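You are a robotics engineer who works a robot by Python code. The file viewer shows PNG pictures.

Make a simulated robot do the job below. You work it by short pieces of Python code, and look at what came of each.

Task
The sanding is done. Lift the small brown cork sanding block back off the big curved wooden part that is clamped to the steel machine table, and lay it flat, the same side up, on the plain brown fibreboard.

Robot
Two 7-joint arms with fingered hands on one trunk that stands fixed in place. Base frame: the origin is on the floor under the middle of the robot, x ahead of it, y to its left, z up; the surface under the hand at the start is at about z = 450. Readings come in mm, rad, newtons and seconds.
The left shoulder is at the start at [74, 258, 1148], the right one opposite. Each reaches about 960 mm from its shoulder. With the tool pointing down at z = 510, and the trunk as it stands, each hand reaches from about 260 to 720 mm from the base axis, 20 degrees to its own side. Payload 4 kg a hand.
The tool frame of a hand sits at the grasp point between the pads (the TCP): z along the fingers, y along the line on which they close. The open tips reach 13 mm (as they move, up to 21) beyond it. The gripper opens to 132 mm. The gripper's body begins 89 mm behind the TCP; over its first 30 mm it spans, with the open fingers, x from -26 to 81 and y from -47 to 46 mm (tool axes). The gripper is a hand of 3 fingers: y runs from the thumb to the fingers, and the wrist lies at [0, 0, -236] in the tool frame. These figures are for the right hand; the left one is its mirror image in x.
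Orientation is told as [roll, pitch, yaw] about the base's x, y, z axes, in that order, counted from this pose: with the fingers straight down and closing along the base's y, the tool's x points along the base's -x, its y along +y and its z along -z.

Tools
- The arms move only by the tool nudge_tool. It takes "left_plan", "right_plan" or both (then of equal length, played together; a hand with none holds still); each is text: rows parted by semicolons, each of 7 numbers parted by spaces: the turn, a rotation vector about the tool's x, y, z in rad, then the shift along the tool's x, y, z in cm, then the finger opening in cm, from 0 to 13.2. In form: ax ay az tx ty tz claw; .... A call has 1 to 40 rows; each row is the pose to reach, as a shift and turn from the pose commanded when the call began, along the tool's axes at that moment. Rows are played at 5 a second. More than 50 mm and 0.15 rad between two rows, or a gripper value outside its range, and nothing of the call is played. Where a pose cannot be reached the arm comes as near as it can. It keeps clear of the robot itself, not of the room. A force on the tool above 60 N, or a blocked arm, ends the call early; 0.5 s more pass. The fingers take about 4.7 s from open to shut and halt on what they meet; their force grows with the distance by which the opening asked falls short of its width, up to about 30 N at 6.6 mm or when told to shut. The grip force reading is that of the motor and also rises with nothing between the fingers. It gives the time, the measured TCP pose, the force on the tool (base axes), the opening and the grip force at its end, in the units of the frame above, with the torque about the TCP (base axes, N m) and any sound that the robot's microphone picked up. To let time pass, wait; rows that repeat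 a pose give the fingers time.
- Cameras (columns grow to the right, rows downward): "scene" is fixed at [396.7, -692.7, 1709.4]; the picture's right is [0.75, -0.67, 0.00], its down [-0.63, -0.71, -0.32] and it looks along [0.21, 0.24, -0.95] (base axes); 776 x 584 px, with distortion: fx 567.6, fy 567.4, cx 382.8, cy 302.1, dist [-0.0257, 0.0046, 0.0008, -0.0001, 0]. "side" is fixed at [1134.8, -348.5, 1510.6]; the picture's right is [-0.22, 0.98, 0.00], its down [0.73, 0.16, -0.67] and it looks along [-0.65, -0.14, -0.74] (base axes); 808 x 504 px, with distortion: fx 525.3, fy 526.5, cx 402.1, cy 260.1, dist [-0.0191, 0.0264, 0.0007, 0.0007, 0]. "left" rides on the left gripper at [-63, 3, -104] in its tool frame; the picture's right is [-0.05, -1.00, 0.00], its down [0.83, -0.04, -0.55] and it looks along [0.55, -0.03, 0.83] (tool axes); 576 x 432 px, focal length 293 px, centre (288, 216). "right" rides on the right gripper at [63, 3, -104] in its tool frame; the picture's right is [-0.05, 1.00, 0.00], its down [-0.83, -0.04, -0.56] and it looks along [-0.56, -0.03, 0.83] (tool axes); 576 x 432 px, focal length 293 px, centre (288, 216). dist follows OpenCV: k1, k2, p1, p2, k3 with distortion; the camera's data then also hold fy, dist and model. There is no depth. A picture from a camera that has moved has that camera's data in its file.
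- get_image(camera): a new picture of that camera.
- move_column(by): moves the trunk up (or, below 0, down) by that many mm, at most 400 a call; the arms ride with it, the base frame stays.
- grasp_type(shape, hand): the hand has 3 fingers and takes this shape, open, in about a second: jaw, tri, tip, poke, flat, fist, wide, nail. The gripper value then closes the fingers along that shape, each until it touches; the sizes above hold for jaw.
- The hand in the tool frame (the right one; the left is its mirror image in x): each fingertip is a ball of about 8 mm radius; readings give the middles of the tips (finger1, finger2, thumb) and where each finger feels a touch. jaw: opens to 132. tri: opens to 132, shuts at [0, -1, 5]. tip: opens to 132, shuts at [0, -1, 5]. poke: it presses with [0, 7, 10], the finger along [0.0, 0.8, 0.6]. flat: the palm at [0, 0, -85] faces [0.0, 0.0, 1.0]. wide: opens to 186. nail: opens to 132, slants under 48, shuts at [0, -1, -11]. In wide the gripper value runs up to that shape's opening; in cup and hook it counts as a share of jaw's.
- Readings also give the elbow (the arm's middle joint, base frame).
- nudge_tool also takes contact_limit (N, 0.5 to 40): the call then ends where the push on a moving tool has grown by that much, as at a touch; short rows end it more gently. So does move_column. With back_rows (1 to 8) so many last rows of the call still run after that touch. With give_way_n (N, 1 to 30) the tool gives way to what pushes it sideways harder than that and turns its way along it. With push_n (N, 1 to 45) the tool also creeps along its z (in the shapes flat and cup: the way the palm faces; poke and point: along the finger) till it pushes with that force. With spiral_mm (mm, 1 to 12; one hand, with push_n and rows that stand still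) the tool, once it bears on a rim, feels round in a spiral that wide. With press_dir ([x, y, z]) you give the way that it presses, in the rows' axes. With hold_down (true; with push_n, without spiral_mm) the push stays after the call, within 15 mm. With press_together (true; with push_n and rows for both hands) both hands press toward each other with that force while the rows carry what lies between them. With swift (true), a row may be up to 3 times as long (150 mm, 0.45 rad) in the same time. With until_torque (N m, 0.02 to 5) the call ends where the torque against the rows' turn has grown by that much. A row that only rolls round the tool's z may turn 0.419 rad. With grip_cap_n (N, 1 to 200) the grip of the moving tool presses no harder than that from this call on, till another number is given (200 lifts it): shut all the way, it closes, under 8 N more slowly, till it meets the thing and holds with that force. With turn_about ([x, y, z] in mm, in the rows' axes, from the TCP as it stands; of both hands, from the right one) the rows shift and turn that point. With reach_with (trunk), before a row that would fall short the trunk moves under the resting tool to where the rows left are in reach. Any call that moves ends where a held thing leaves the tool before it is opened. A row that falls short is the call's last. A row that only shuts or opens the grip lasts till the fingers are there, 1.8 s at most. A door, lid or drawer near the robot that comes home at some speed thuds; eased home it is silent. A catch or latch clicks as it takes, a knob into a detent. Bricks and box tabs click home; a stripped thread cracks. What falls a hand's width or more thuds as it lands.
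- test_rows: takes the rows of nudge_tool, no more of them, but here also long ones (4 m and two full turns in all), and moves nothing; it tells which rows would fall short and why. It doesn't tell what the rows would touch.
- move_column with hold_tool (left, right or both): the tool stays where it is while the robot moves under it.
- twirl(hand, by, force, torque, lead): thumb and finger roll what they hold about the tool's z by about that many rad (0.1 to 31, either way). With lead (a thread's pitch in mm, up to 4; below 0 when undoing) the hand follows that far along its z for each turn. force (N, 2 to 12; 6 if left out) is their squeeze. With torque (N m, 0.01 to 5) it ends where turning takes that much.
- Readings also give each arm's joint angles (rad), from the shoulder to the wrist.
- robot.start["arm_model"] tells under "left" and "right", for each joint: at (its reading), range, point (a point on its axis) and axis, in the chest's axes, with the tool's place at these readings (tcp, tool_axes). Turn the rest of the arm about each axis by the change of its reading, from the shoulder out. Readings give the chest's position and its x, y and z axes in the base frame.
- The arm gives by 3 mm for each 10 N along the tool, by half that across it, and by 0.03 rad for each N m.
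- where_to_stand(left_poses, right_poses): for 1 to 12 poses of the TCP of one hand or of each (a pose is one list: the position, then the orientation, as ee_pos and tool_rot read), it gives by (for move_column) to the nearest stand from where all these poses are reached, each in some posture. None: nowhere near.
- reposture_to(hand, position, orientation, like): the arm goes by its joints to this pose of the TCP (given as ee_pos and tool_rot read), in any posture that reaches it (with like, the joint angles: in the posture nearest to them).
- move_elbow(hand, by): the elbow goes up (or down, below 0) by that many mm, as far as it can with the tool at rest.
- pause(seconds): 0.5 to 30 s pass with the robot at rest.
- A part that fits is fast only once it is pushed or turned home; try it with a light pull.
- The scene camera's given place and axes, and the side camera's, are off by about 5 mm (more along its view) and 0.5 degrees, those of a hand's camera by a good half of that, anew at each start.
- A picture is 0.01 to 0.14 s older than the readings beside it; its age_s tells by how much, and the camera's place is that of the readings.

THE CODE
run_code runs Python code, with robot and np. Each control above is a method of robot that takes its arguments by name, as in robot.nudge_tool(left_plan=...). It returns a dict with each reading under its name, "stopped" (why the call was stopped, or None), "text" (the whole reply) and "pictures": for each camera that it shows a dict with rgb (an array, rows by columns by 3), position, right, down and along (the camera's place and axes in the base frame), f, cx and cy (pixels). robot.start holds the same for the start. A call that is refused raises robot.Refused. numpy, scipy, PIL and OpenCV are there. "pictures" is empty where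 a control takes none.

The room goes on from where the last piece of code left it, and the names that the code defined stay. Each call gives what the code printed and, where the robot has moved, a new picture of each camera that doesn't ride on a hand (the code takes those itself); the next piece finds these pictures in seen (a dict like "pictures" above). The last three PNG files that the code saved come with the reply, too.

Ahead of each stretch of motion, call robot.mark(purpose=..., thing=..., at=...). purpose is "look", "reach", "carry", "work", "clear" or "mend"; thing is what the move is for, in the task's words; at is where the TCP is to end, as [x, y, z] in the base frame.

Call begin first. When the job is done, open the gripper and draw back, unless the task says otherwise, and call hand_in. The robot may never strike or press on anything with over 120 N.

Request:
begin()

```text
The code runs in /workdir/runs/start0.
time_s: 0.0
left_ee_pos: [637.6, -32.6, 936.0]
left_tool_rot: [0.001, 0.001, 0.001]
left_contact_force: [-0.2, -0.2, -0.3]
left_moment: [-0.02, -0.02, -0.02]
left_gripper_width: 132.2
left_grasp_force: 0.1
left_shape: jaw
left_fingertips: [[-11.6, 73.9, 4.5], [12.5, 73.3, 5.0], [0.1, -74.7, 4.3]]
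left_joint angles: [1.361, 0.0, -0.96, 1.353, 0.984, -2.012, 2.66]
left_elbow: [394.4, 232.3, 1030.7]
right_ee_pos: [246.9, -775.9, 880.5]
right_tool_rot: [0.002, 0.001, 0.0]
right_contact_force: [0.0, 0.1, 0.2]
right_moment: [0.01, 0.01, -0.04]
right_gripper_width: 131.7
right_grasp_force: 0.0
right_shape: jaw
right_fingertips: [[12.2, 73.3, 5.1], [-12.0, 74.0, 4.4], [0.2, -75.4, 3.8]]
right_joint angles: [0.805, 2.164, -1.356, 1.457, -0.937, 1.059, 0.754]
right_elbow: [-15.0, -558.1, 1286.7]
trunk travel left (down, up): [-186.0, 276.0]
chest position: [38.4, -3.1, 1155.6]
chest axes: [[0.9804, 0.0006, -0.1968], [0.0, 1.0, 0.0028], [0.1968, -0.0028, 0.9804]]
at 0 s; pictures: scene, side
```

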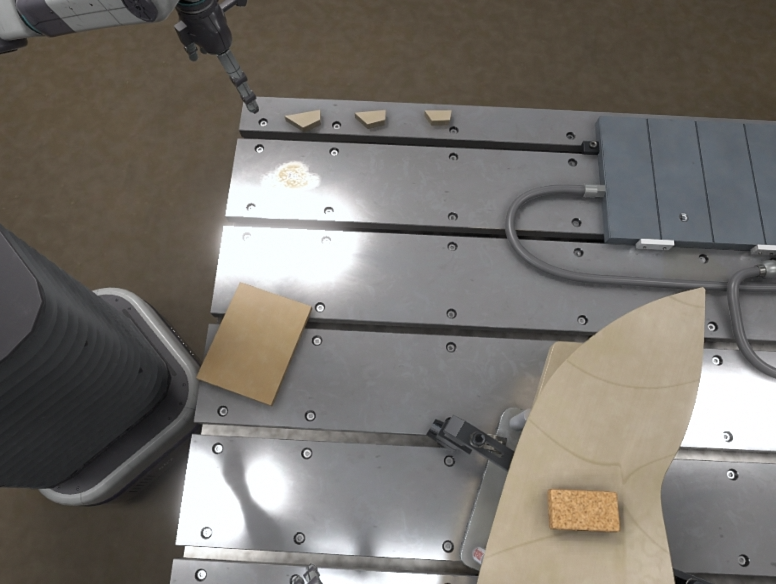

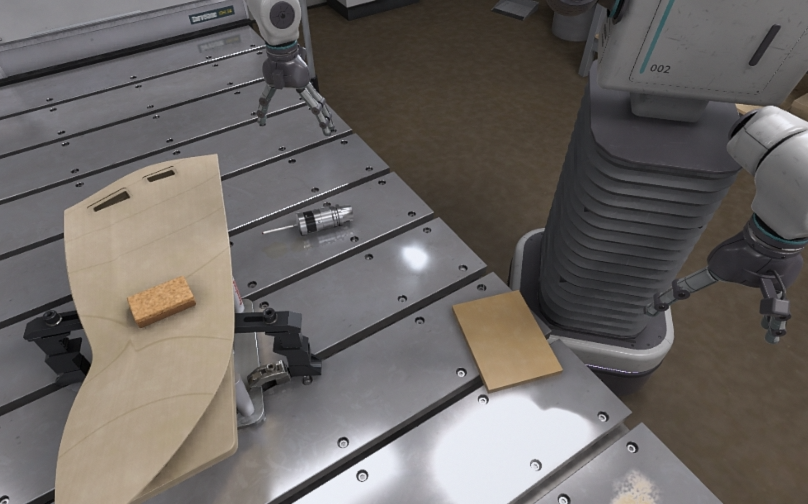

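```python
import cv2, numpy as np
from PIL import Image
print(robot.start.keys())
P=robot.start['pictures']
for k,v in P.items():
    print(k,{a:(b if a!='rgb' else b.shape) for a,b in v.items()})
def crop(pic,box,s,name):
    im=Image.fromarray(pic['rgb'].astype(np.uint8)).crop(box)
    im=im.resize((im.width*s,im.height*s),Image.BICUBIC); im.save(name)
crop(P['scene'],(530,465,650,555),8,'a.png')
crop(P['side'],(105,255,225,345),8,'b.png')
print(robot.start['arm_model'])
```

```text
dict_keys(['stopped', 'text', 'time_s', 'left_ee_pos', 'left_tool_rot', 'left_contact_force', 'left_moment', 'left_gripper_width', 'left_grasp_force', 'left_shape', 'left_fingertips', 'left_joint angles', 'left_elbow', 'right_ee_pos', 'right_tool_rot', 'right_contact_force', 'right_moment', 'right_gripper_width', 'right_grasp_force', 'right_shape', 'right_fingertips', 'right_joint angles', 'right_elbow', 'trunk travel left (down, up)', 'chest position', 'chest axes', 'pictures', 'arm_model'])
scene {'position': array([ 396.7, -692.7, 1709.4]), 'right': array([ 0.7458, -0.6662,  0.    ]), 'down': array([-0.6317, -0.7072, -0.3176]), 'along': array([ 0.2116,  0.2369, -0.9482]), 'f': 567.6, 'cx': 382.8, 'cy': 302.1, 'fy': 567.4, 'dist': array([-0.0257,  0.0046,  0.0008, -0.0001,  0.    ]), 'model': 'radial', 'age_s': 0.079, 'rgb': (584, 776, 3)}
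right {'position': array([ 186.5, -771.4,  986.3]), 'right': array([0.0513, 0.9986, 0.0019]), 'down': array([ 0.831 , -0.0438,  0.5545]), 'along': array([ 0.5539, -0.0269, -0.8321]), 'f': 293.3, 'cx': 288.0, 'cy': 216.0, 'age_s': 0.087, 'rgb': (432, 576, 3)}
left {'position': array([ 700.5,  -30.5, 1039.8]), 'right': array([ 5.140e-02, -9.986e-01, -5.000e-04]), 'down': array([-0.8312, -0.043 ,  0.5544]), 'along': array([-0.5538, -0.0282, -0.8322]), 'f': 293.3, 'cx': 288.0, 'cy': 216.0, 'age_s': 0.105, 'rgb': (432, 576, 3)}
side {'position': array([1134.8, -348.5, 1510.6]), 'right': array([-0.2162,  0.9764,  0.    ]), 'down': array([ 0.7271,  0.161 , -0.6674]), 'along': array([-0.6516, -0.1443, -0.7447]), 'f': 525.3, 'cx': 402.1, 'cy': 260.1, 'fy': 526.5, 'dist': array([-0.0191,  0.0264,  0.0007,  0.0007,  0.    ]), 'model': 'radial', 'age_s': 0.089, 'rgb': (504, 808, 3)}
{'left': {'at': [1.36136, -0.00087, -0.95976, 1.3528, 0.98489, -2.01306, 2.65901], 'range': [[-1.15192, 2.96706], [-0.40143, 2.56563], [-2.56563, 2.56563], [0.03491, 2.51327], [-2.86234, 2.86234], [-2.00713, 2.00713], [-3.00197, 3.00197]], 'point': [[36.0, 187.9, -0.2], [36.0, 261.4, -0.4], [135.8, 261.2, -21.2], [372.2, 235.0, -52.1], [440.2, 145.4, -1.9], [579.1, -26.7, 137.7], [590.1, -26.9, 83.8]], 'axis': [[-0.0006, -1.0, 0.0028], [0.2045, 0.0026, 0.9789], [-0.9789, 0.002, 0.2045], [-0.1683, -0.5758, -0.8001], [-0.3251, 0.7987, -0.5064], [-0.8684, -0.4641, -0.1745], [-0.1992, 0.0045, 0.9799]], 'slides': [False, False, False, False, False, False, False], 'tcp': [626.2, -27.7, -93.9], 'tool_axes': [[-0.98, -0.0001, -0.1992], [0.0008, 1.0, -0.0044], [0.1992, -0.0045, -0.9799]]}, 'right': {'at': [0.8039, 2.16386, -1.35612, 1.45683, -0.93672, 1.05924, 0.75381], 'range': [[-1.15192, 2.96706], [-0.40143, 2.56563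], [-2.56563, 2.56563], [0.03491, 2.51327], [-2.86234, 2.86234], [-2.00713, 2.00713], [-3.00197, 3.00197]], 'point': [[35.8, -181.4, 0.8], [35.8, -254.9, 1.0], [-5.4, -339.3, 40.7], [-78.4, -553.4, 120.3], [-12.5, -653.4, 91.3], [206.7, -770.4, 9.9], [217.6, -770.7, -44.0]], 'axis': [[-0.0006, -1.0, 0.0028], [-0.6914, -0.0016, -0.7224], [-0.4042, -0.8279, 0.3887], [0.548, 0.121, 0.8277], [0.6816, -0.6382, -0.358], [0.7153, 0.6842, 0.1421], [0.1992, -0.0047, -0.9799]], 'slides': [False, False, False, False, False, False, False], 'tcp': [253.8, -771.5, -221.7], 'tool_axes': [[-0.98, 0.0002, -0.1992], [0.0011, 1.0, -0.0046], [0.1992, -0.0047, -0.9799]]}}
at 0 s; pictures: a.png, b.png
```

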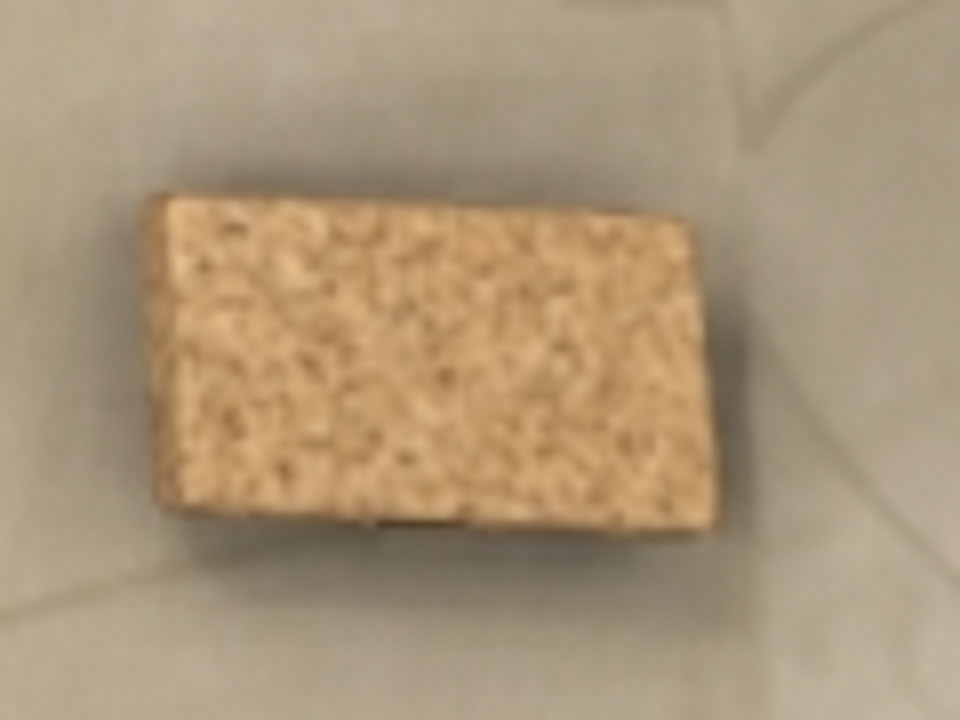

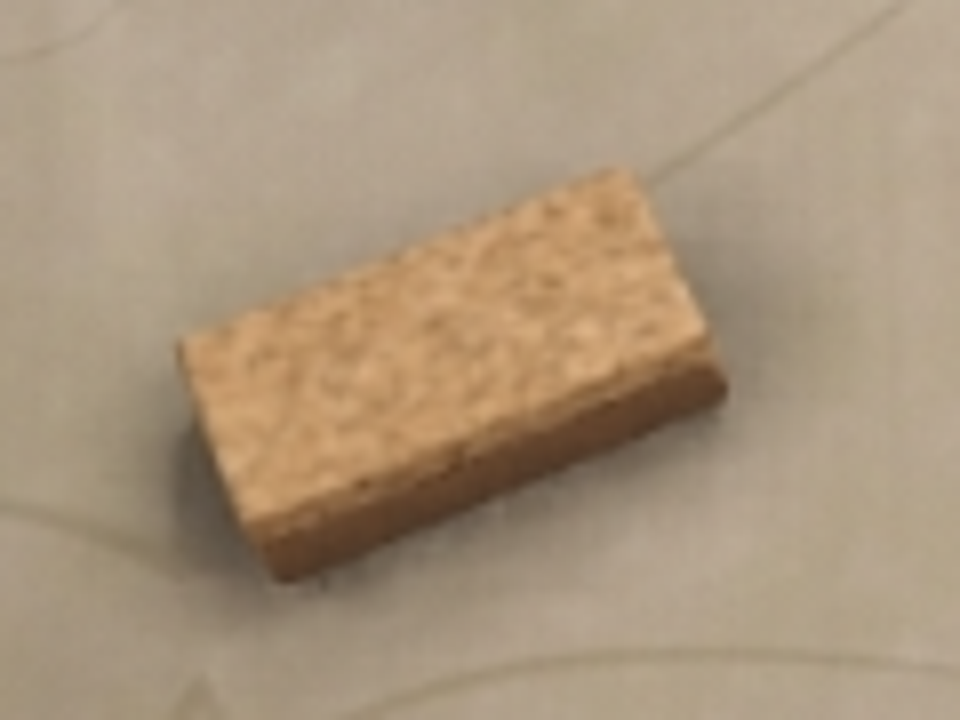

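```python
def ray(pic,uv):
    K=np.array([[pic['f'],0,pic['cx']],[0,pic.get('fy',pic['f']),pic['cy']],[0,0,1.]])
    d=np.array(pic.get('dist',np.zeros(5)),float)
    n=cv2.undistortPoints(np.array([[uv]],float),K,d)[0,0]
    v=n[0]*np.array(pic['right'])+n[1]*np.array(pic['down'])+np.array(pic['along'])
    return np.array(pic['position'],float),v/np.linalg.norm(v)
def proj(pic,X):
    K=np.array([[pic['f'],0,pic['cx']],[0,pic.get('fy',pic['f']),pic['cy']],[0,0,1.]])
    d=np.array(pic.get('dist',np.zeros(5)),float)
    R=np.array([pic['right'],pic['down'],pic['along']],float)
    Xc=(np.atleast_2d(X)-pic['position'])@R.T
    return cv2.projectPoints(Xc,np.zeros(3),np.zeros(3),K,d)[0][:,0]
def tri(*rs):
    A=np.zeros((3,3));b=np.zeros(3)
    for o,v in rs:
        M=np.eye(3)-np.outer(v,v);A+=M;b+=M@o
    X=np.linalg.solve(A,b)
    return X,[round(np.linalg.norm(np.cross(X-o,v)),1) for o,v in rs]
def onz(pic,uv,z):
    o,v=ray(pic,uv);return o+v*(z-o[2])/v[2]
np.set_printoptions(precision=3,suppress=True)
sc=np.array([(172,200),(692,218),(716,525),(182,505)])/8+[530,465]-0.5
sd=np.array([(708,325),(250,520),(185,345),(628,168)])/8+[105,255]-0.5
C=[]
for a,b in zip(sc,sd):
    X,e=tri(ray(P['scene'],a),ray(P['side'],b));C.append(X);print(X,e)
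C=np.array(C);print(C.mean(0),[np.linalg.norm(C[i]-C[(i+1)%4]) for i in range(4)])
crop(P['scene'],(180,265,330,425),6,'a.png')
crop(P['side'],(435,275,585,405),6,'b.png')
Image.fromarray(np.hstack([P['left']['rgb'],P['right']['rgb']])).save('c.png')
```

```text
[ 609.828 -879.298  709.349] [np.float64(0.7), np.float64(0.7)]
[ 687.723 -954.338  712.567] [np.float64(0.6), np.float64(0.6)]
[ 645.494 -997.108  713.497] [np.float64(0.4), np.float64(0.4)]
[ 567.862 -922.521  708.595] [np.float64(1.3), np.float64(1.3)]
[ 627.727 -938.316  711.002] [np.float64(108.20774278303105), np.float64(60.11111012223921), np.float64(107.76766198906346), np.float64(60.24908903146213)]
at 0 s; pictures: a.png, b.png, c.png
```

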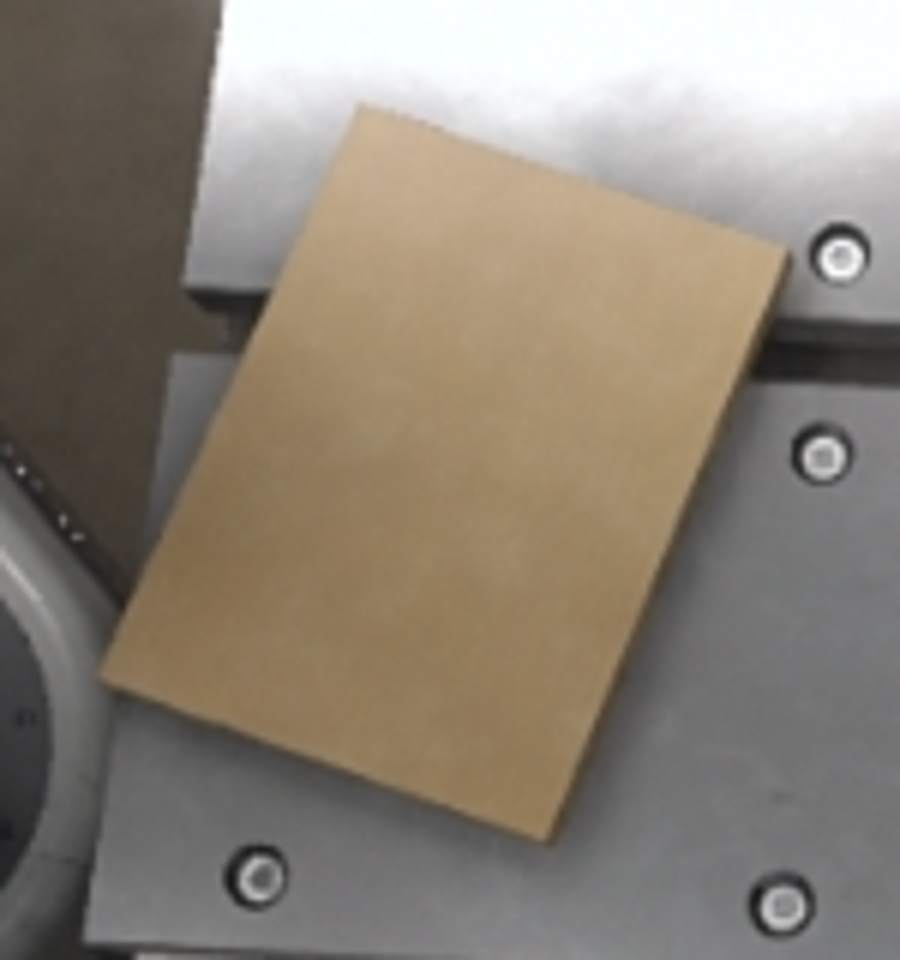

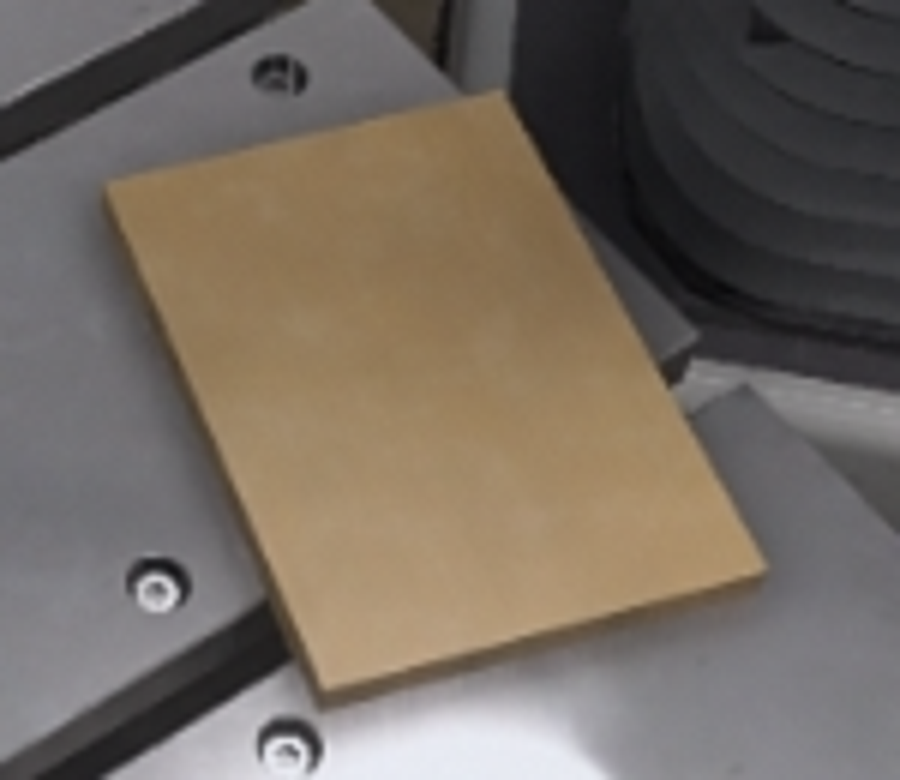

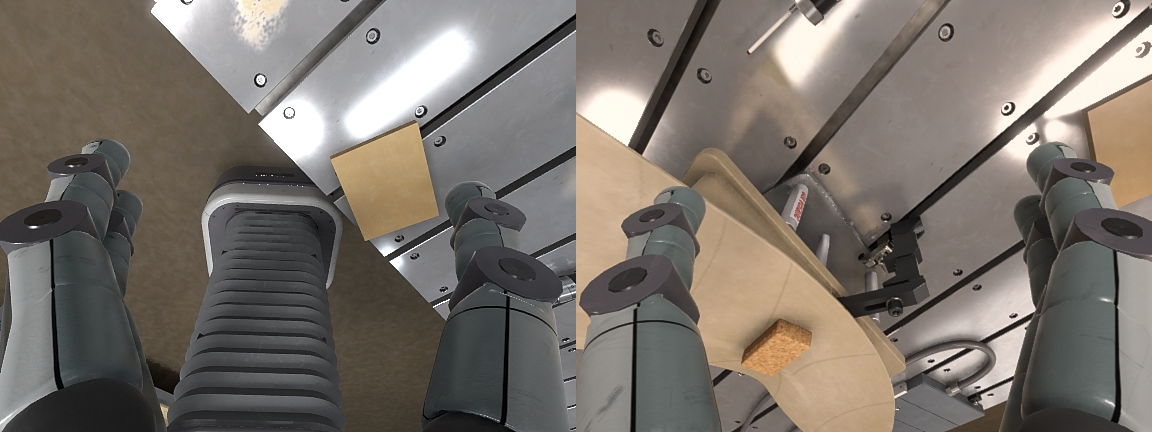

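```python
sc=np.array([(361,102),(788,250),(548,842),(100,680)])/6+[180,265]-0.5
sd=np.array([(768,569),(322,690),(106,187),(503,91)])/6+[435,275]-0.5
B=[]
for a,b in zip(sc,sd):
    X,e=tri(ray(P['scene'],a),ray(P['side'],b));B.append(X);print(X,e)
B=np.array(B);print(B.mean(0),[np.linalg.norm(B[i]-B[(i+1)%4]) for i in range(4)])
print(proj(P['left'],B),proj(P['right'],B),proj(P['right'],C))
# bolts
for a,b in [((840,257),(289,750)),((822,455),(158,588)),((257,877),(279,75))]:
    print(tri(ray(P['scene'],np.array(a)/6+[180,265]-0.5),ray(P['side'],np.array(b)/6+[435,275]-0.5)))
for h in (20,25,30,35):
    print(h,(proj(P['side'],C[:2]-[0,0,h])+0.5-[105,255])*8)
crop(P['right'],(150,300,260,390),8,'a.png')
from scipy.spatial.transform import Rotation as Rot
R0=np.diag([-1.,1,-1])
def rpy2R(r): return Rot.from_euler('xyz',r).as_matrix()@R0
def R2rpy(R): return Rot.from_matrix(R@R0.T).as_euler('xyz')
L=(C[1]-C[0]+C[2]-C[3]);L/=np.linalg.norm(L);print(L,np.degrees(np.arctan2(L[1],L[0])))
yaw=np.arctan2(L[1],L[0])
for pitch in (0,-0.3,-0.5,-0.7,-0.9,-1.1):
    try:
        r=robot.where_to_stand(right_poses=[[628,-938,698,0,pitch,yaw]])
        print(pitch,rpy2R([0,pitch,yaw])[:,2],r['text'])
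    except Exception as e: print(e)
```

```text
[ 459.376 -122.125  460.989] [np.float64(3.6), np.float64(3.6)]
[ 545.761 -280.981  460.773] [np.float64(3.9), np.float64(3.9)]
[ 334.94  -395.686  458.525] [np.float64(1.9), np.float64(1.9)]
[ 247.418 -237.743  458.346] [np.float64(2.1), np.float64(2.1)]
[ 396.874 -259.134  459.658] [np.float64(180.82441272628327), np.float64(240.01671357503838), np.float64(180.57244471827084), np.float64(241.45565182576513)]
[[325.691 160.677]
 [411.76  123.296]
 [433.78  214.862]
 [360.847 241.01 ]] [[627.841 168.231]
 [526.73  209.25 ]
 [507.025 109.44 ]
 [630.11   46.233]] [[233.735 343.231]
 [197.485 372.756]
 [166.202 360.475]
 [201.351 327.401]]
(array([ 561.428, -289.4  ,  440.076]), [np.float64(3.4), np.float64(3.4)])
(array([ 505.093, -346.318,  440.084]), [np.float64(3.4), np.float64(3.4)])
(array([ 246.038, -331.375,  442.755]), [np.float64(2.9), np.float64(2.9)])
20 [[734.868 375.235]
 [284.351 569.497]]
25 [[740.774 387.605]
 [292.197 581.654]]
30 [[746.638 399.886]
 [299.983 593.72 ]]
35 [[752.46  412.079]
 [307.713 605.697]]
[ 0.72  -0.693  0.038] -43.89224581397653
0 [ 0.  0. -1.] by: None
-0.3 [ 0.213 -0.205 -0.955] by: None
-0.5 [ 0.345 -0.332 -0.878] by: None
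-0.7 [ 0.464 -0.447 -0.765] by: None
-0.9 [ 0.565 -0.543 -0.622] by: -100.0
-1.1 [ 0.642 -0.618 -0.454] by: -100.0
at 0 s; pictures: scene, side, a.png
```

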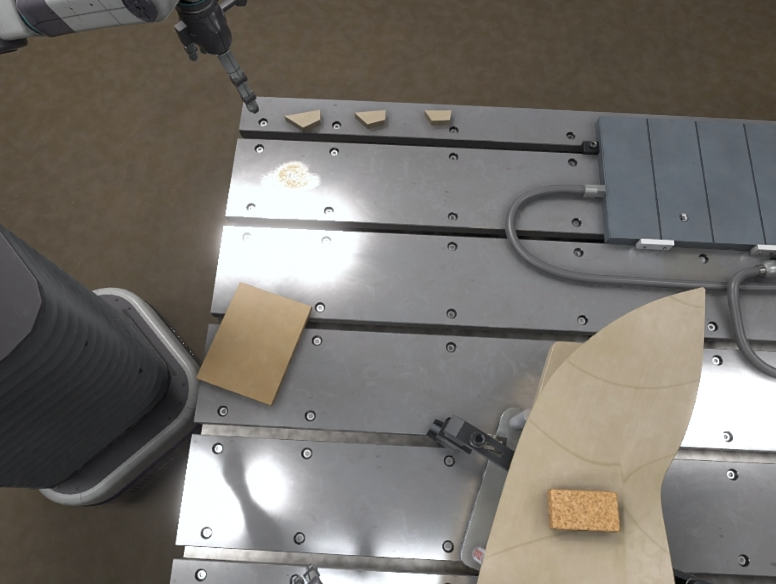

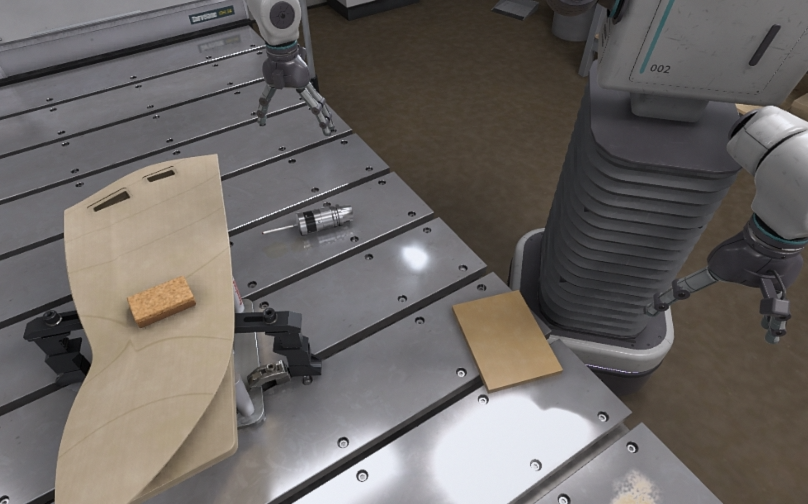

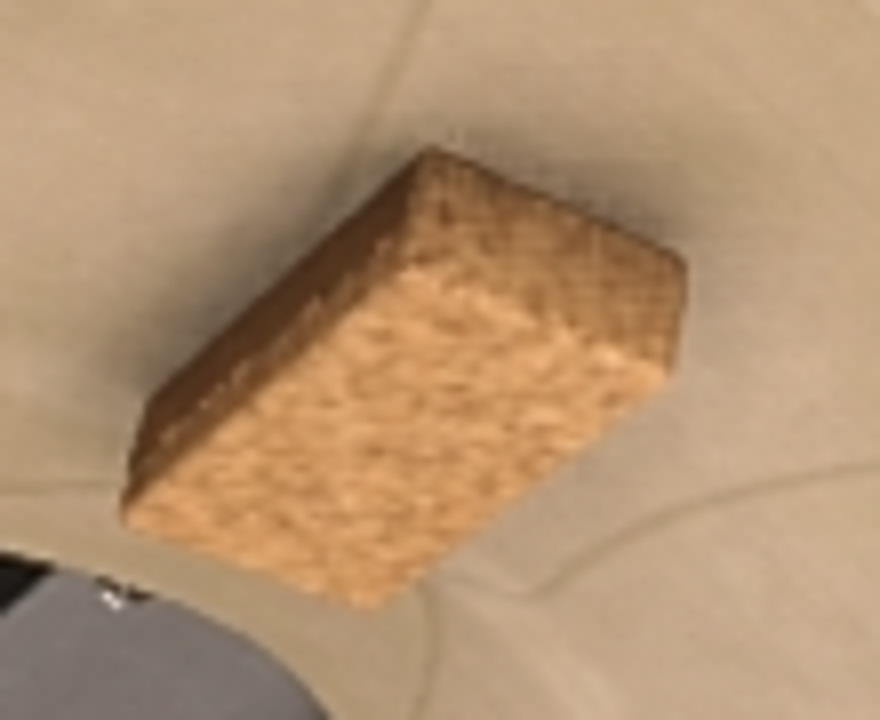

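```python
Lh=np.array([L[0],L[1],0]);Lh/=np.linalg.norm(Lh)
Cc=C.mean(0)
def toolR(yaw,lean,flip=False):
    R=rpy2R([0,-lean,yaw])
    if flip: R=R@Rot.from_euler('z',np.pi).as_matrix()
    return R
for flip in (False,True):
  for off in (0,15,30,40):
    out=[]
    for lean in (0.5,0.6,0.65,0.7,0.75,0.8,0.85,0.9,1.0):
        p=Cc-Lh*off;p[2]=702
        r=robot.where_to_stand(right_poses=[list(map(float,p))+list(map(float,R2rpy(toolR(yaw,lean,flip))))])
        out.append((lean,r.get('by')))
    print(flip,off,out)
print(r['text'], r.keys())
```

```text
False 0 [(0.5, None), (0.6, None), (0.65, None), (0.7, None), (0.75, None), (0.8, None), (0.85, None), (0.9, -100.0), (1.0, -100.0)]
False 15 [(0.5, None), (0.6, None), (0.65, None), (0.7, None), (0.75, -100.0), (0.8, -100.0), (0.85, -100.0), (0.9, -100.0), (1.0, -100.0)]
False 30 [(0.5, None), (0.6, None), (0.65, -100.0), (0.7, -100.0), (0.75, -100.0), (0.8, -100.0), (0.85, -100.0), (0.9, -100.0), (1.0, -100.0)]
False 40 [(0.5, None), (0.6, -100.0), (0.65, -100.0), (0.7, -100.0), (0.75, -100.0), (0.8, -100.0), (0.85, -100.0), (0.9, -100.0), (1.0, -100.0)]
True 0 [(0.5, None), (0.6, None), (0.65, None), (0.7, None), (0.75, None), (0.8, None), (0.85, None), (0.9, -100.0), (1.0, -100.0)]
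True 15 [(0.5, None), (0.6, None), (0.65, None), (0.7, None), (0.75, -100.0), (0.8, -100.0), (0.85, -100.0), (0.9, -100.0), (1.0, -100.0)]
True 30 [(0.5, None), (0.6, None), (0.65, -100.0), (0.7, -100.0), (0.75, -100.0), (0.8, -100.0), (0.85, -100.0), (0.9, -100.0), (1.0, -100.0)]
True 40 [(0.5, None), (0.6, -100.0), (0.65, -100.0), (0.7, -100.0), (0.75, -100.0), (0.8, -100.0), (0.85, -100.0), (0.9, -100.0), (1.0, -100.0)]
by: -100.0 dict_keys(['stopped', 'text', 'by', 'pictures'])
at 0 s; pictures: scene, side
```

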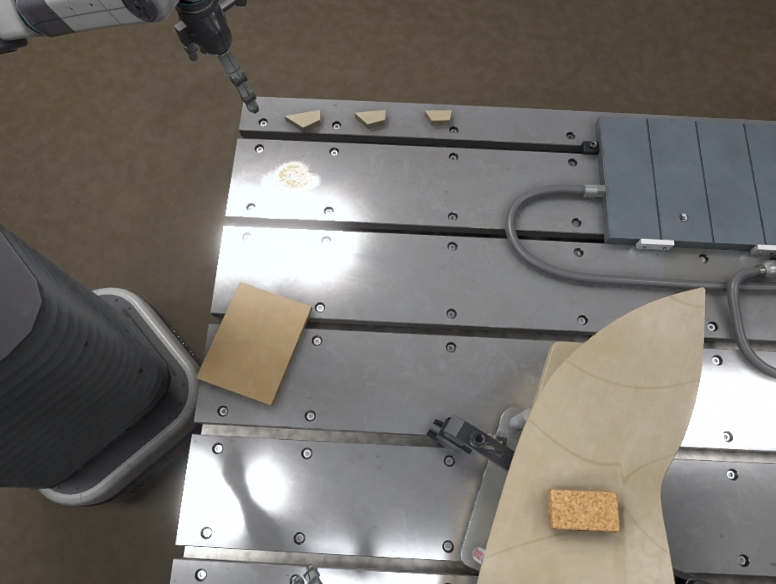

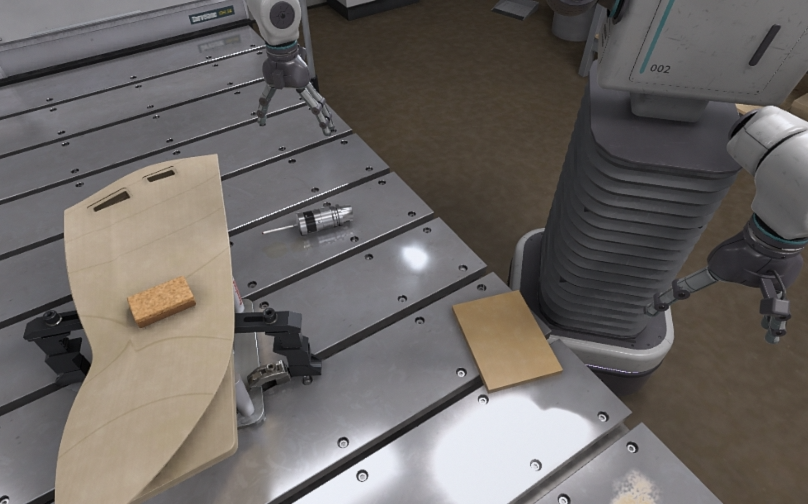

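```python
AM=robot.start['arm_model']['right']
q0=np.array(AM['at']);pts=np.array(AM['point']);axs=np.array(AM['axis']);rng=np.array(AM['range'])
axs=axs/np.linalg.norm(axs,axis=1)[:,None]
def fk(q,chest):
    cp,ca=chest
    R=np.eye(3);t=np.zeros(3);J=[]
    for i in range(7):
        J.append(R@pts[i]+t)
        Ri=Rot.from_rotvec(axs[i]*(q[i]-q0[i])).as_matrix()
        ti=pts[i]-Ri@pts[i]
        t=R@ti+t;R=R@Ri
    p=R@np.array(AM['tcp'])+t;Rt=R@np.array(AM['tool_axes']).T
    A=np.array(ca).T
    return A@p+cp,A@Rt,np.array(J)@A.T+cp
ch=(np.array(robot.start['chest position']),np.array(robot.start['chest axes']))
p,R,J=fk(q0,ch);print(p,R,J)
for e in (0.035,0.1,0.2,0.3,0.4,0.5,0.6):
    q=q0.copy();q[3]=e;p,R,J=fk(q,ch);print(e,np.linalg.norm(J[5]-J[1]))
# probe the reach boundary of each stand
def stand(p,R):
    return robot.where_to_stand(right_poses=[list(map(float,p))+list(map(float,R2rpy(R)))])['by']
for name,d,yw in (('x',np.array([1,0,0.]),0),('-y',np.array([0,-1,0.]),-np.pi/2)):
  for z in (300,500,700):
    out=[]
    for r in range(300,860,20):
        out.append((r,stand(np.array([74,-258,z])+d*r,toolR(yw,0))))
    prev='s';o=[]
    for r,b in out:
        if b!=prev:o.append((r,b));prev=b
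    print(name,z,o)
```

```text
[ 243.595 -773.827  886.137] [[-1.     0.     0.002]
 [ 0.     1.    -0.002]
 [-0.002 -0.002 -1.   ]] [[  73.656 -184.481 1148.831]
 [  73.695 -257.981 1148.821]
 [  41.116 -342.517 1195.615]
 [ -14.788 -556.884 1287.422]
 [  44.113 -656.763 1245.741]
 [ 242.997 -773.404 1122.47 ]
 [ 243.076 -773.546 1067.481]]
0.035 715.1222722307939
0.1 714.761334762541
0.2 712.7393282791012
0.3 708.9443691956948
0.4 703.3861020123487
0.5 696.0786574506604
0.6 687.0406228112241
x 300 [(300, -100.0), (540, None)]
x 500 [(300, 0.0), (420, -100.0), (680, None)]
x 700 [(300, 0.0), (560, -100.0), (740, None)]
-y 300 [(300, -100.0), (500, None)]
-y 500 [(300, 0.0), (420, -100.0), (640, None)]
-y 700 [(300, 0.0), (560, -100.0), (700, None)]
at 0 s; pictures: scene, side
```

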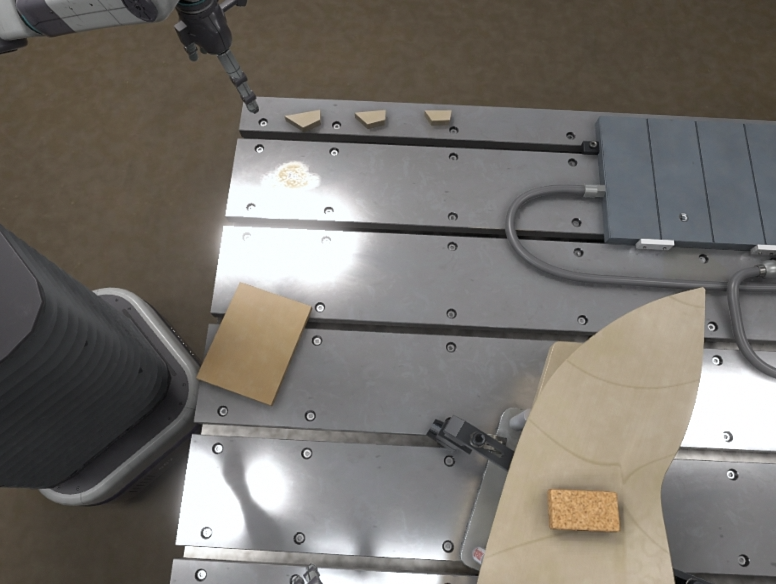

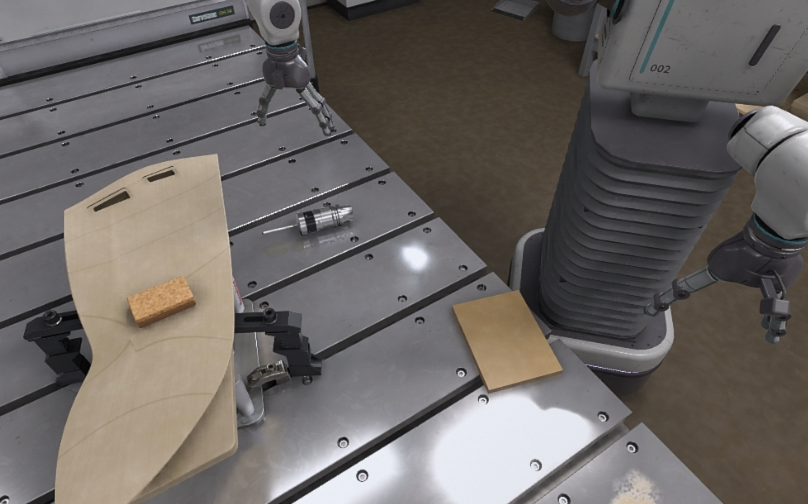

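```python
def rows(p0,Rs,poses):
    out=[]
    for p,R,g in poses:
        rv=Rot.from_matrix(Rs.T@R).as_rotvec();t=Rs.T@(np.array(p)-p0)/10
        out.append(' '.join('%.4f'%v for v in (*rv,*t,g)))
    return '; '.join(out)
p0=np.array(robot.start['right_ee_pos']);Rs=rpy2R(robot.start['right_tool_rot'])
for off,lean in ((0,0),(0,0.2),(0,0.3),(0,0.4),(0,0.5),(0,0.6),(0,0.7),(0,0.8)):
    p=Cc-Lh*off;p[2]=702
    r=robot.test_rows(right_plan=rows(p0,Rs,[(p,toolR(yaw,lean),10)]))
    print(off,lean,r['text'])
crop(P['scene'],(410,270,776,584),3,'a.png')
crop(P['side'],(10,130,380,504),3,'b.png')
crop(P['right'],(0,0,576,432),2,'c.png')
```

```text
0 0 right hand would fall short: row 1 (row 1: the arm is stretched; short by 223.0 mm and 0.384 rad; no clear posture reaches the last pose from here; with reach_with the robot looks for a place from which the rows are in reach)
right fingertips at the last pose, as now bent (base frame): [[670.0, -877.0, 701.0], [687.0, -893.0, 701.0], [575.0, -992.0, 702.0]]
0 0.2 right hand would fall short: row 1 (row 1: joint 4 at its end (1 is at the shoulder); short by 192.0 mm and 0.332 rad; no clear posture reaches the last pose from here; with reach_with the robot looks for a place from which the rows are in reach)
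right fingertips at the last pose, as now bent (base frame): [[671.0, -878.0, 698.0], [688.0, -894.0, 703.0], [576.0, -993.0, 702.0]]
0 0.3 right hand would fall short: row 1 (row 1: joint 4 at its end (1 is at the shoulder); short by 172.0 mm and 0.314 rad; no clear posture reaches the last pose from here; with reach_with the robot looks for a place from which the rows are in reach)
right fingertips at the last pose, as now bent (base frame): [[671.0, -878.0, 697.0], [688.0, -894.0, 704.0], [576.0, -993.0, 702.0]]
0 0.4 right hand would fall short: row 1 (row 1: joint 4 at its end (1 is at the shoulder); short by 151.0 mm and 0.297 rad; no clear posture reaches the last pose from here; with reach_with the robot looks for a place from which the rows are in reach)
right fingertips at the last pose, as now bent (base frame): [[672.0, -879.0, 696.0], [688.0, -894.0, 706.0], [576.0, -994.0, 702.0]]
0 0.5 right hand would fall short: row 1 (row 1: joint 4 at its end (1 is at the shoulder); short by 128.0 mm and 0.244 rad; the last pose is in reach with the trunk moved by -150.0 mm; with reach_with the robot looks for a place from which the rows are in reach)
right fingertips at the last pose, as now bent (base frame): [[673.0, -879.0, 695.0], [688.0, -894.0, 707.0], [577.0, -994.0, 702.0]]
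0 0.6 right hand would fall short: row 1 (row 1: joint 4 at its end (1 is at the shoulder); short by 106.0 mm and 0.227 rad; the last pose is in reach with the trunk moved by -100.0 mm; with reach_with the robot looks for a place from which the rows are in reach)
right fingertips at the last pose, as now bent (base frame): [[673.0, -880.0, 695.0], [688.0, -894.0, 708.0], [577.0, -994.0, 702.0]]
0 0.7 right hand would fall short: row 1 (row 1: joint 4 at its end (1 is at the shoulder); short by 84.0 mm and 0.192 rad; the last pose is in reach with the trunk moved by -100.0 mm; with reach_with the robot looks for a place from which the rows are in reach)
right fingertips at the last pose, as now bent (base frame): [[674.0, -881.0, 694.0], [687.0, -894.0, 709.0], [577.0, -994.0, 703.0]]
0 0.8 right hand would fall short: row 1 (row 1: joint 4 at its end (1 is at the shoulder); short by 66.0 mm and 0.157 rad; the last pose is in reach with the trunk moved by -150.0 mm; with reach_with the robot looks for a place from which the rows are in reach)
right fingertips at the last pose, as now bent (base frame): [[675.0, -882.0, 693.0], [687.0, -893.0, 711.0], [577.0, -994.0, 703.0]]
at 0 s; pictures: scene, side, a.png, b.png, c.png
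```

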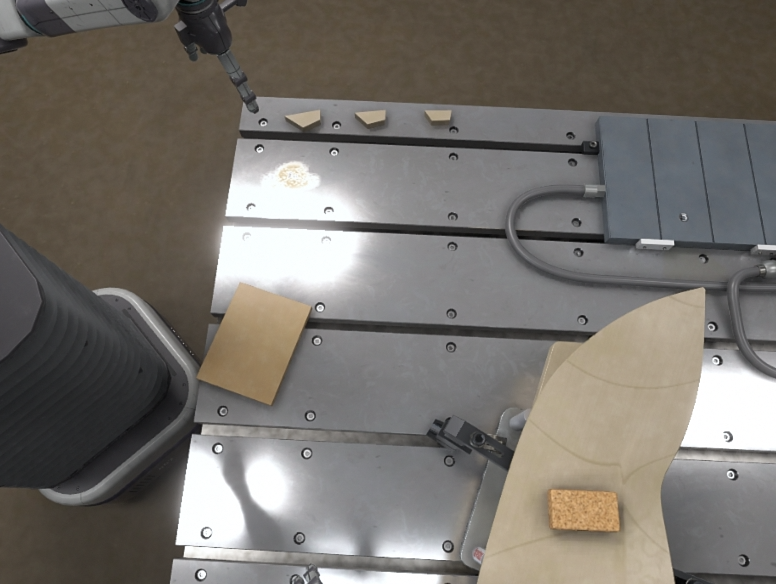

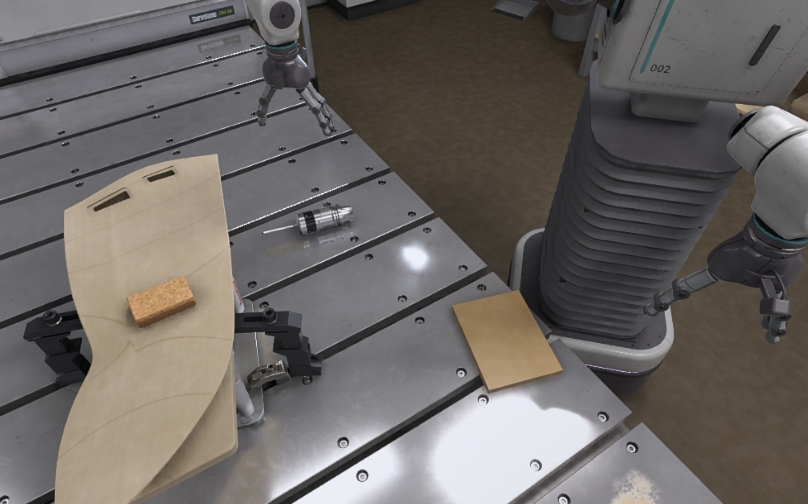

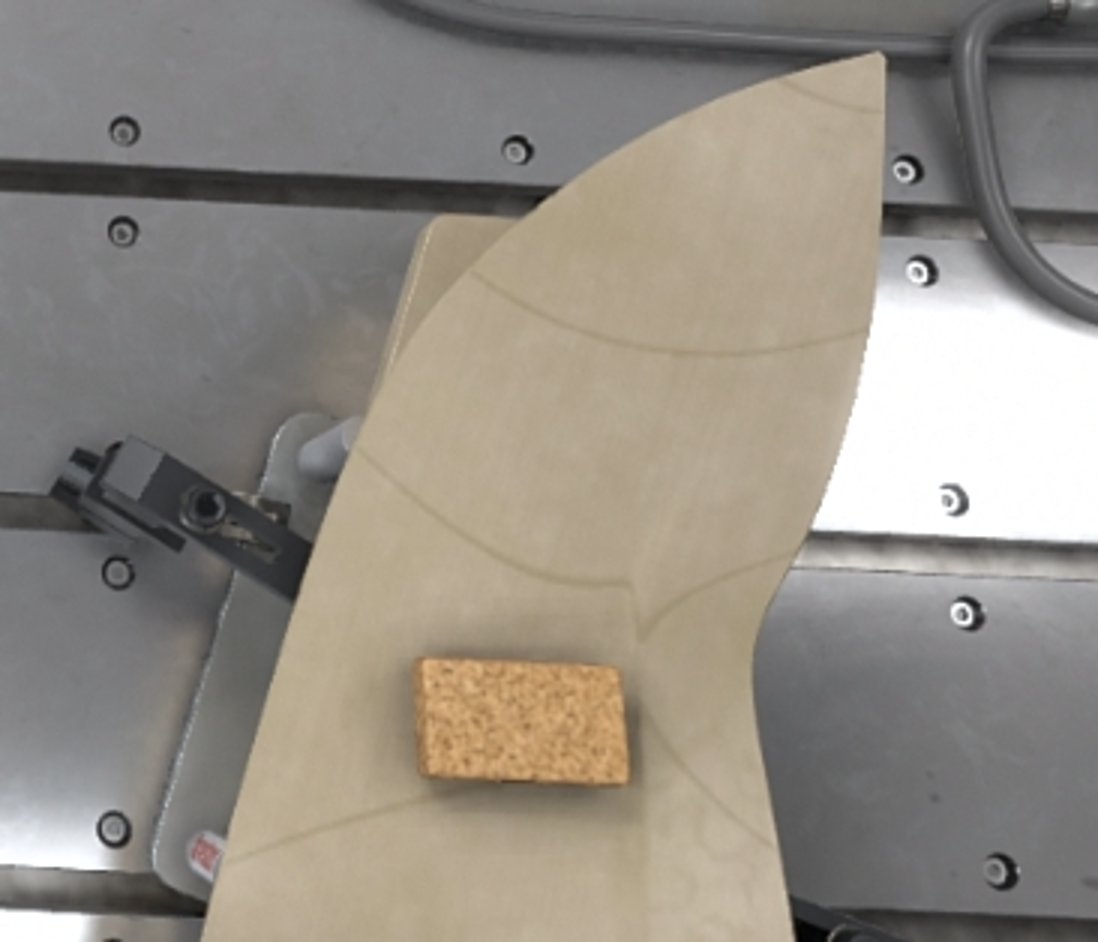

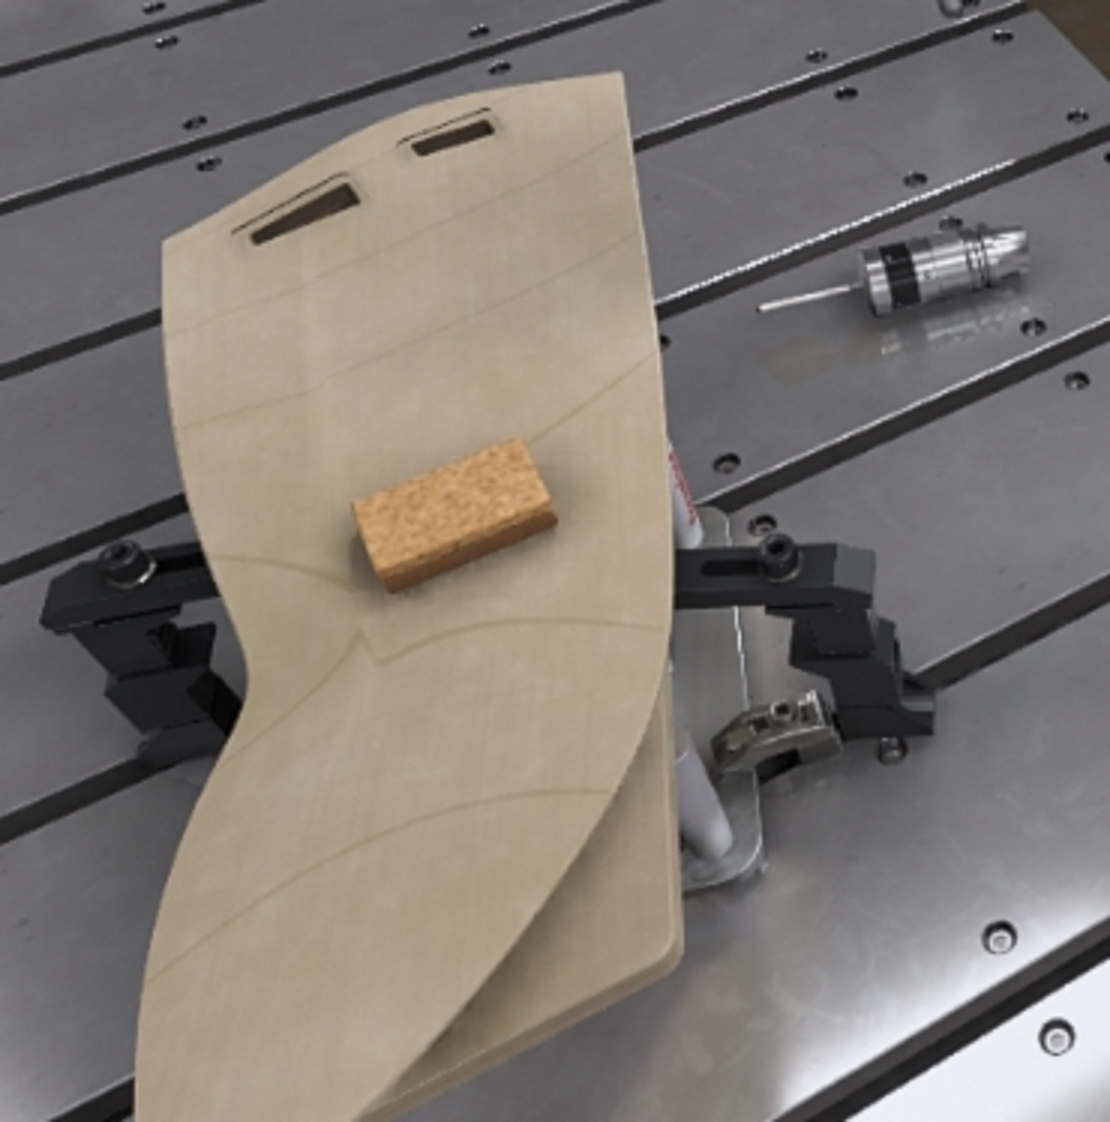

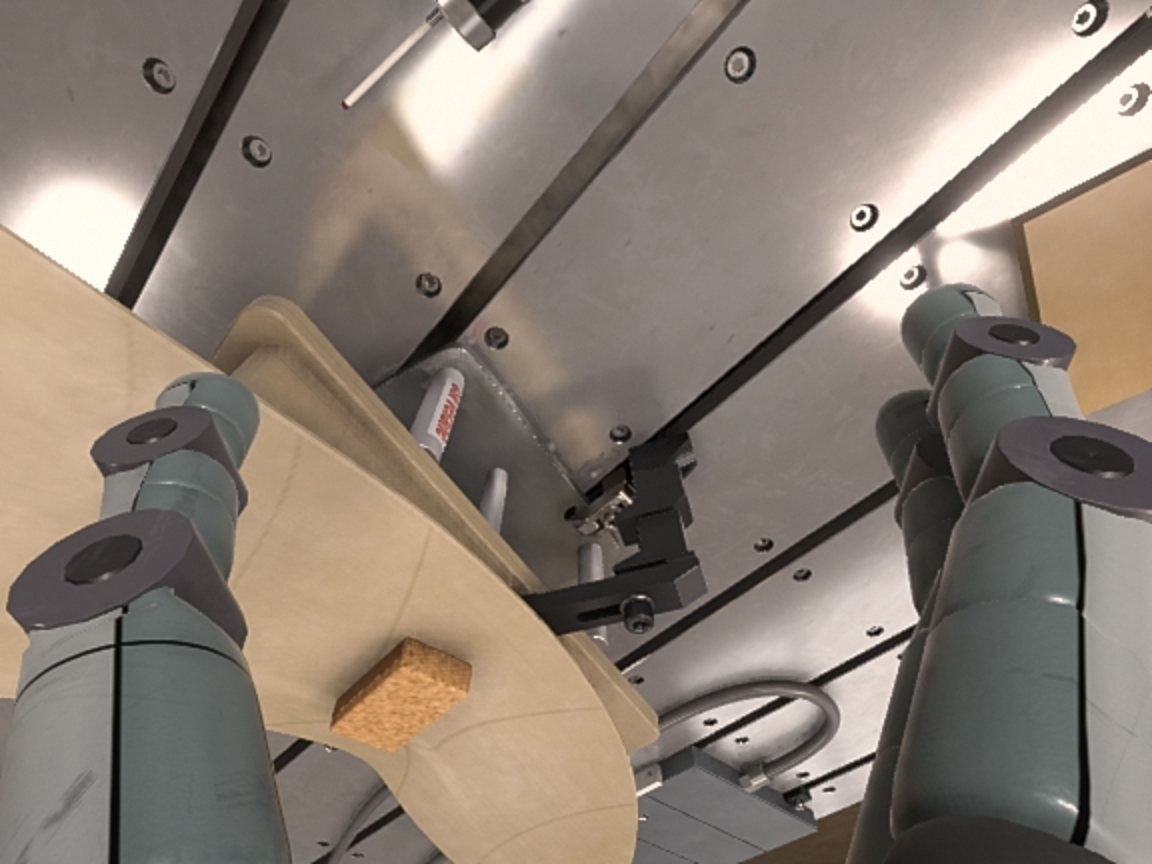

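```python
def T(a,b): return tri(ray(P['scene'],np.array(a)/3+[410,270]-0.5),ray(P['side'],np.array(b)/3+[10,130]-0.5))
for n,a,b in [('bolt',(207,503),(778,545)),('line +side edge',(356,447),(668,630)),('kink',(627,584),(378,662)),('kink2',(641,640),(361,630)),('line -side edge',(226,862),(657,349)),('line2 edge',(472,269),(612,793)),('line2 far',(868,330),(148,980)),('line far',(797,553),(236,732))]:
    print(n,T(a,b))
W=np.array([-Lh[1],Lh[0],0])
# the glue line that passes by the block, taken as level
for uv in [(450,792),(400,808),(300,838)]:
    X=onz(P['scene'],np.array(uv)/3+[410,270]-0.5,683);print(X,(X-Cc)@Lh,(X-Cc)@W,(proj(P['side'],X)+0.5-[10,130])*3)
```

```text
bolt (array([ 587.351, -738.907,  669.01 ]), [np.float64(1.4), np.float64(1.4)])
line +side edge (array([ 673.574, -774.083,  684.458]), [np.float64(1.1), np.float64(1.1)])
kink (array([ 734.407, -935.315,  686.515]), [np.float64(2.3), np.float64(2.3)])
kink2 (array([ 716.06 , -960.208,  685.975]), [np.float64(0.8), np.float64(0.8)])
line -side edge (array([ 454.603, -883.069,  686.935]), [np.float64(0.8), np.float64(0.8)])
line2 edge (array([ 794.814, -745.372,  711.158]), [np.float64(0.9), np.float64(0.9)])
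line2 far (array([ 943.06 , -928.524,  713.638]), [np.float64(0.9), np.float64(0.9)])
line far (array([ 808.025, -978.196,  711.609]), [np.float64(3.9), np.float64(3.9)])
[ 573.875 -941.802  683.   ] -36.39134031347658 -39.847735958702636 [[503.942 464.238]]
[ 546.817 -928.675  683.   ] -64.9918113008384 -49.147150789366115 [[540.648 437.649]]
[ 493.913 -901.983  683.   ] -121.62278906231708 -66.59051317702092 [[610.796 388.04 ]]
at 0 s; pictures: none, as the robot has not moved
```

```python
robot.mark(purpose='reach',thing='cork sanding block',at=[622,-933,702])
r=robot.move_column(by=-175,hold_tool='right')
print(r['text'])
last=r
```

```text
time_s: 3.3
left_ee_pos: [638.6, -32.0, 762.0]
left_tool_rot: [-0.001, 0.004, -0.007]
left_contact_force: [-0.5, 0.3, -0.5]
left_moment: [-0.02, 0.0, 0.01]
left_gripper_width: 132.2
left_grasp_force: 0.0
left_shape: jaw
left_fingertips: [[-11.6, 73.9, 4.5], [12.5, 73.3, 5.0], [0.1, -74.7, 4.3]]
left_joint angles: [1.808, 0.192, -1.101, 1.759, 1.36, -2.014, 3.018]
left_elbow: [496.9, 295.7, 847.0]
right_ee_pos: [246.4, -776.1, 882.0]
right_tool_rot: [0.002, -0.001, 0.0]
right_contact_force: [0.3, 0.2, -0.6]
right_moment: [-0.03, 0.04, -0.03]
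right_gripper_width: 131.7
right_grasp_force: 0.1
right_shape: jaw
right_fingertips: [[12.2, 73.3, 5.1], [-12.0, 74.0, 4.4], [0.2, -75.4, 3.8]]
right_joint angles: [1.107, 2.571, -1.255, 1.419, -0.74, 1.422, 0.492]
right_elbow: [24.6, -467.6, 1151.3]
trunk travel left (down, up): [-11.0, 451.0]
chest position: [139.6, -2.6, 941.7]
chest axes: [[0.8692, 0.0011, -0.4945], [0.0001, 1.0, 0.0023], [0.4945, -0.002, 0.8692]]
at 3 s; pictures: scene, side
```

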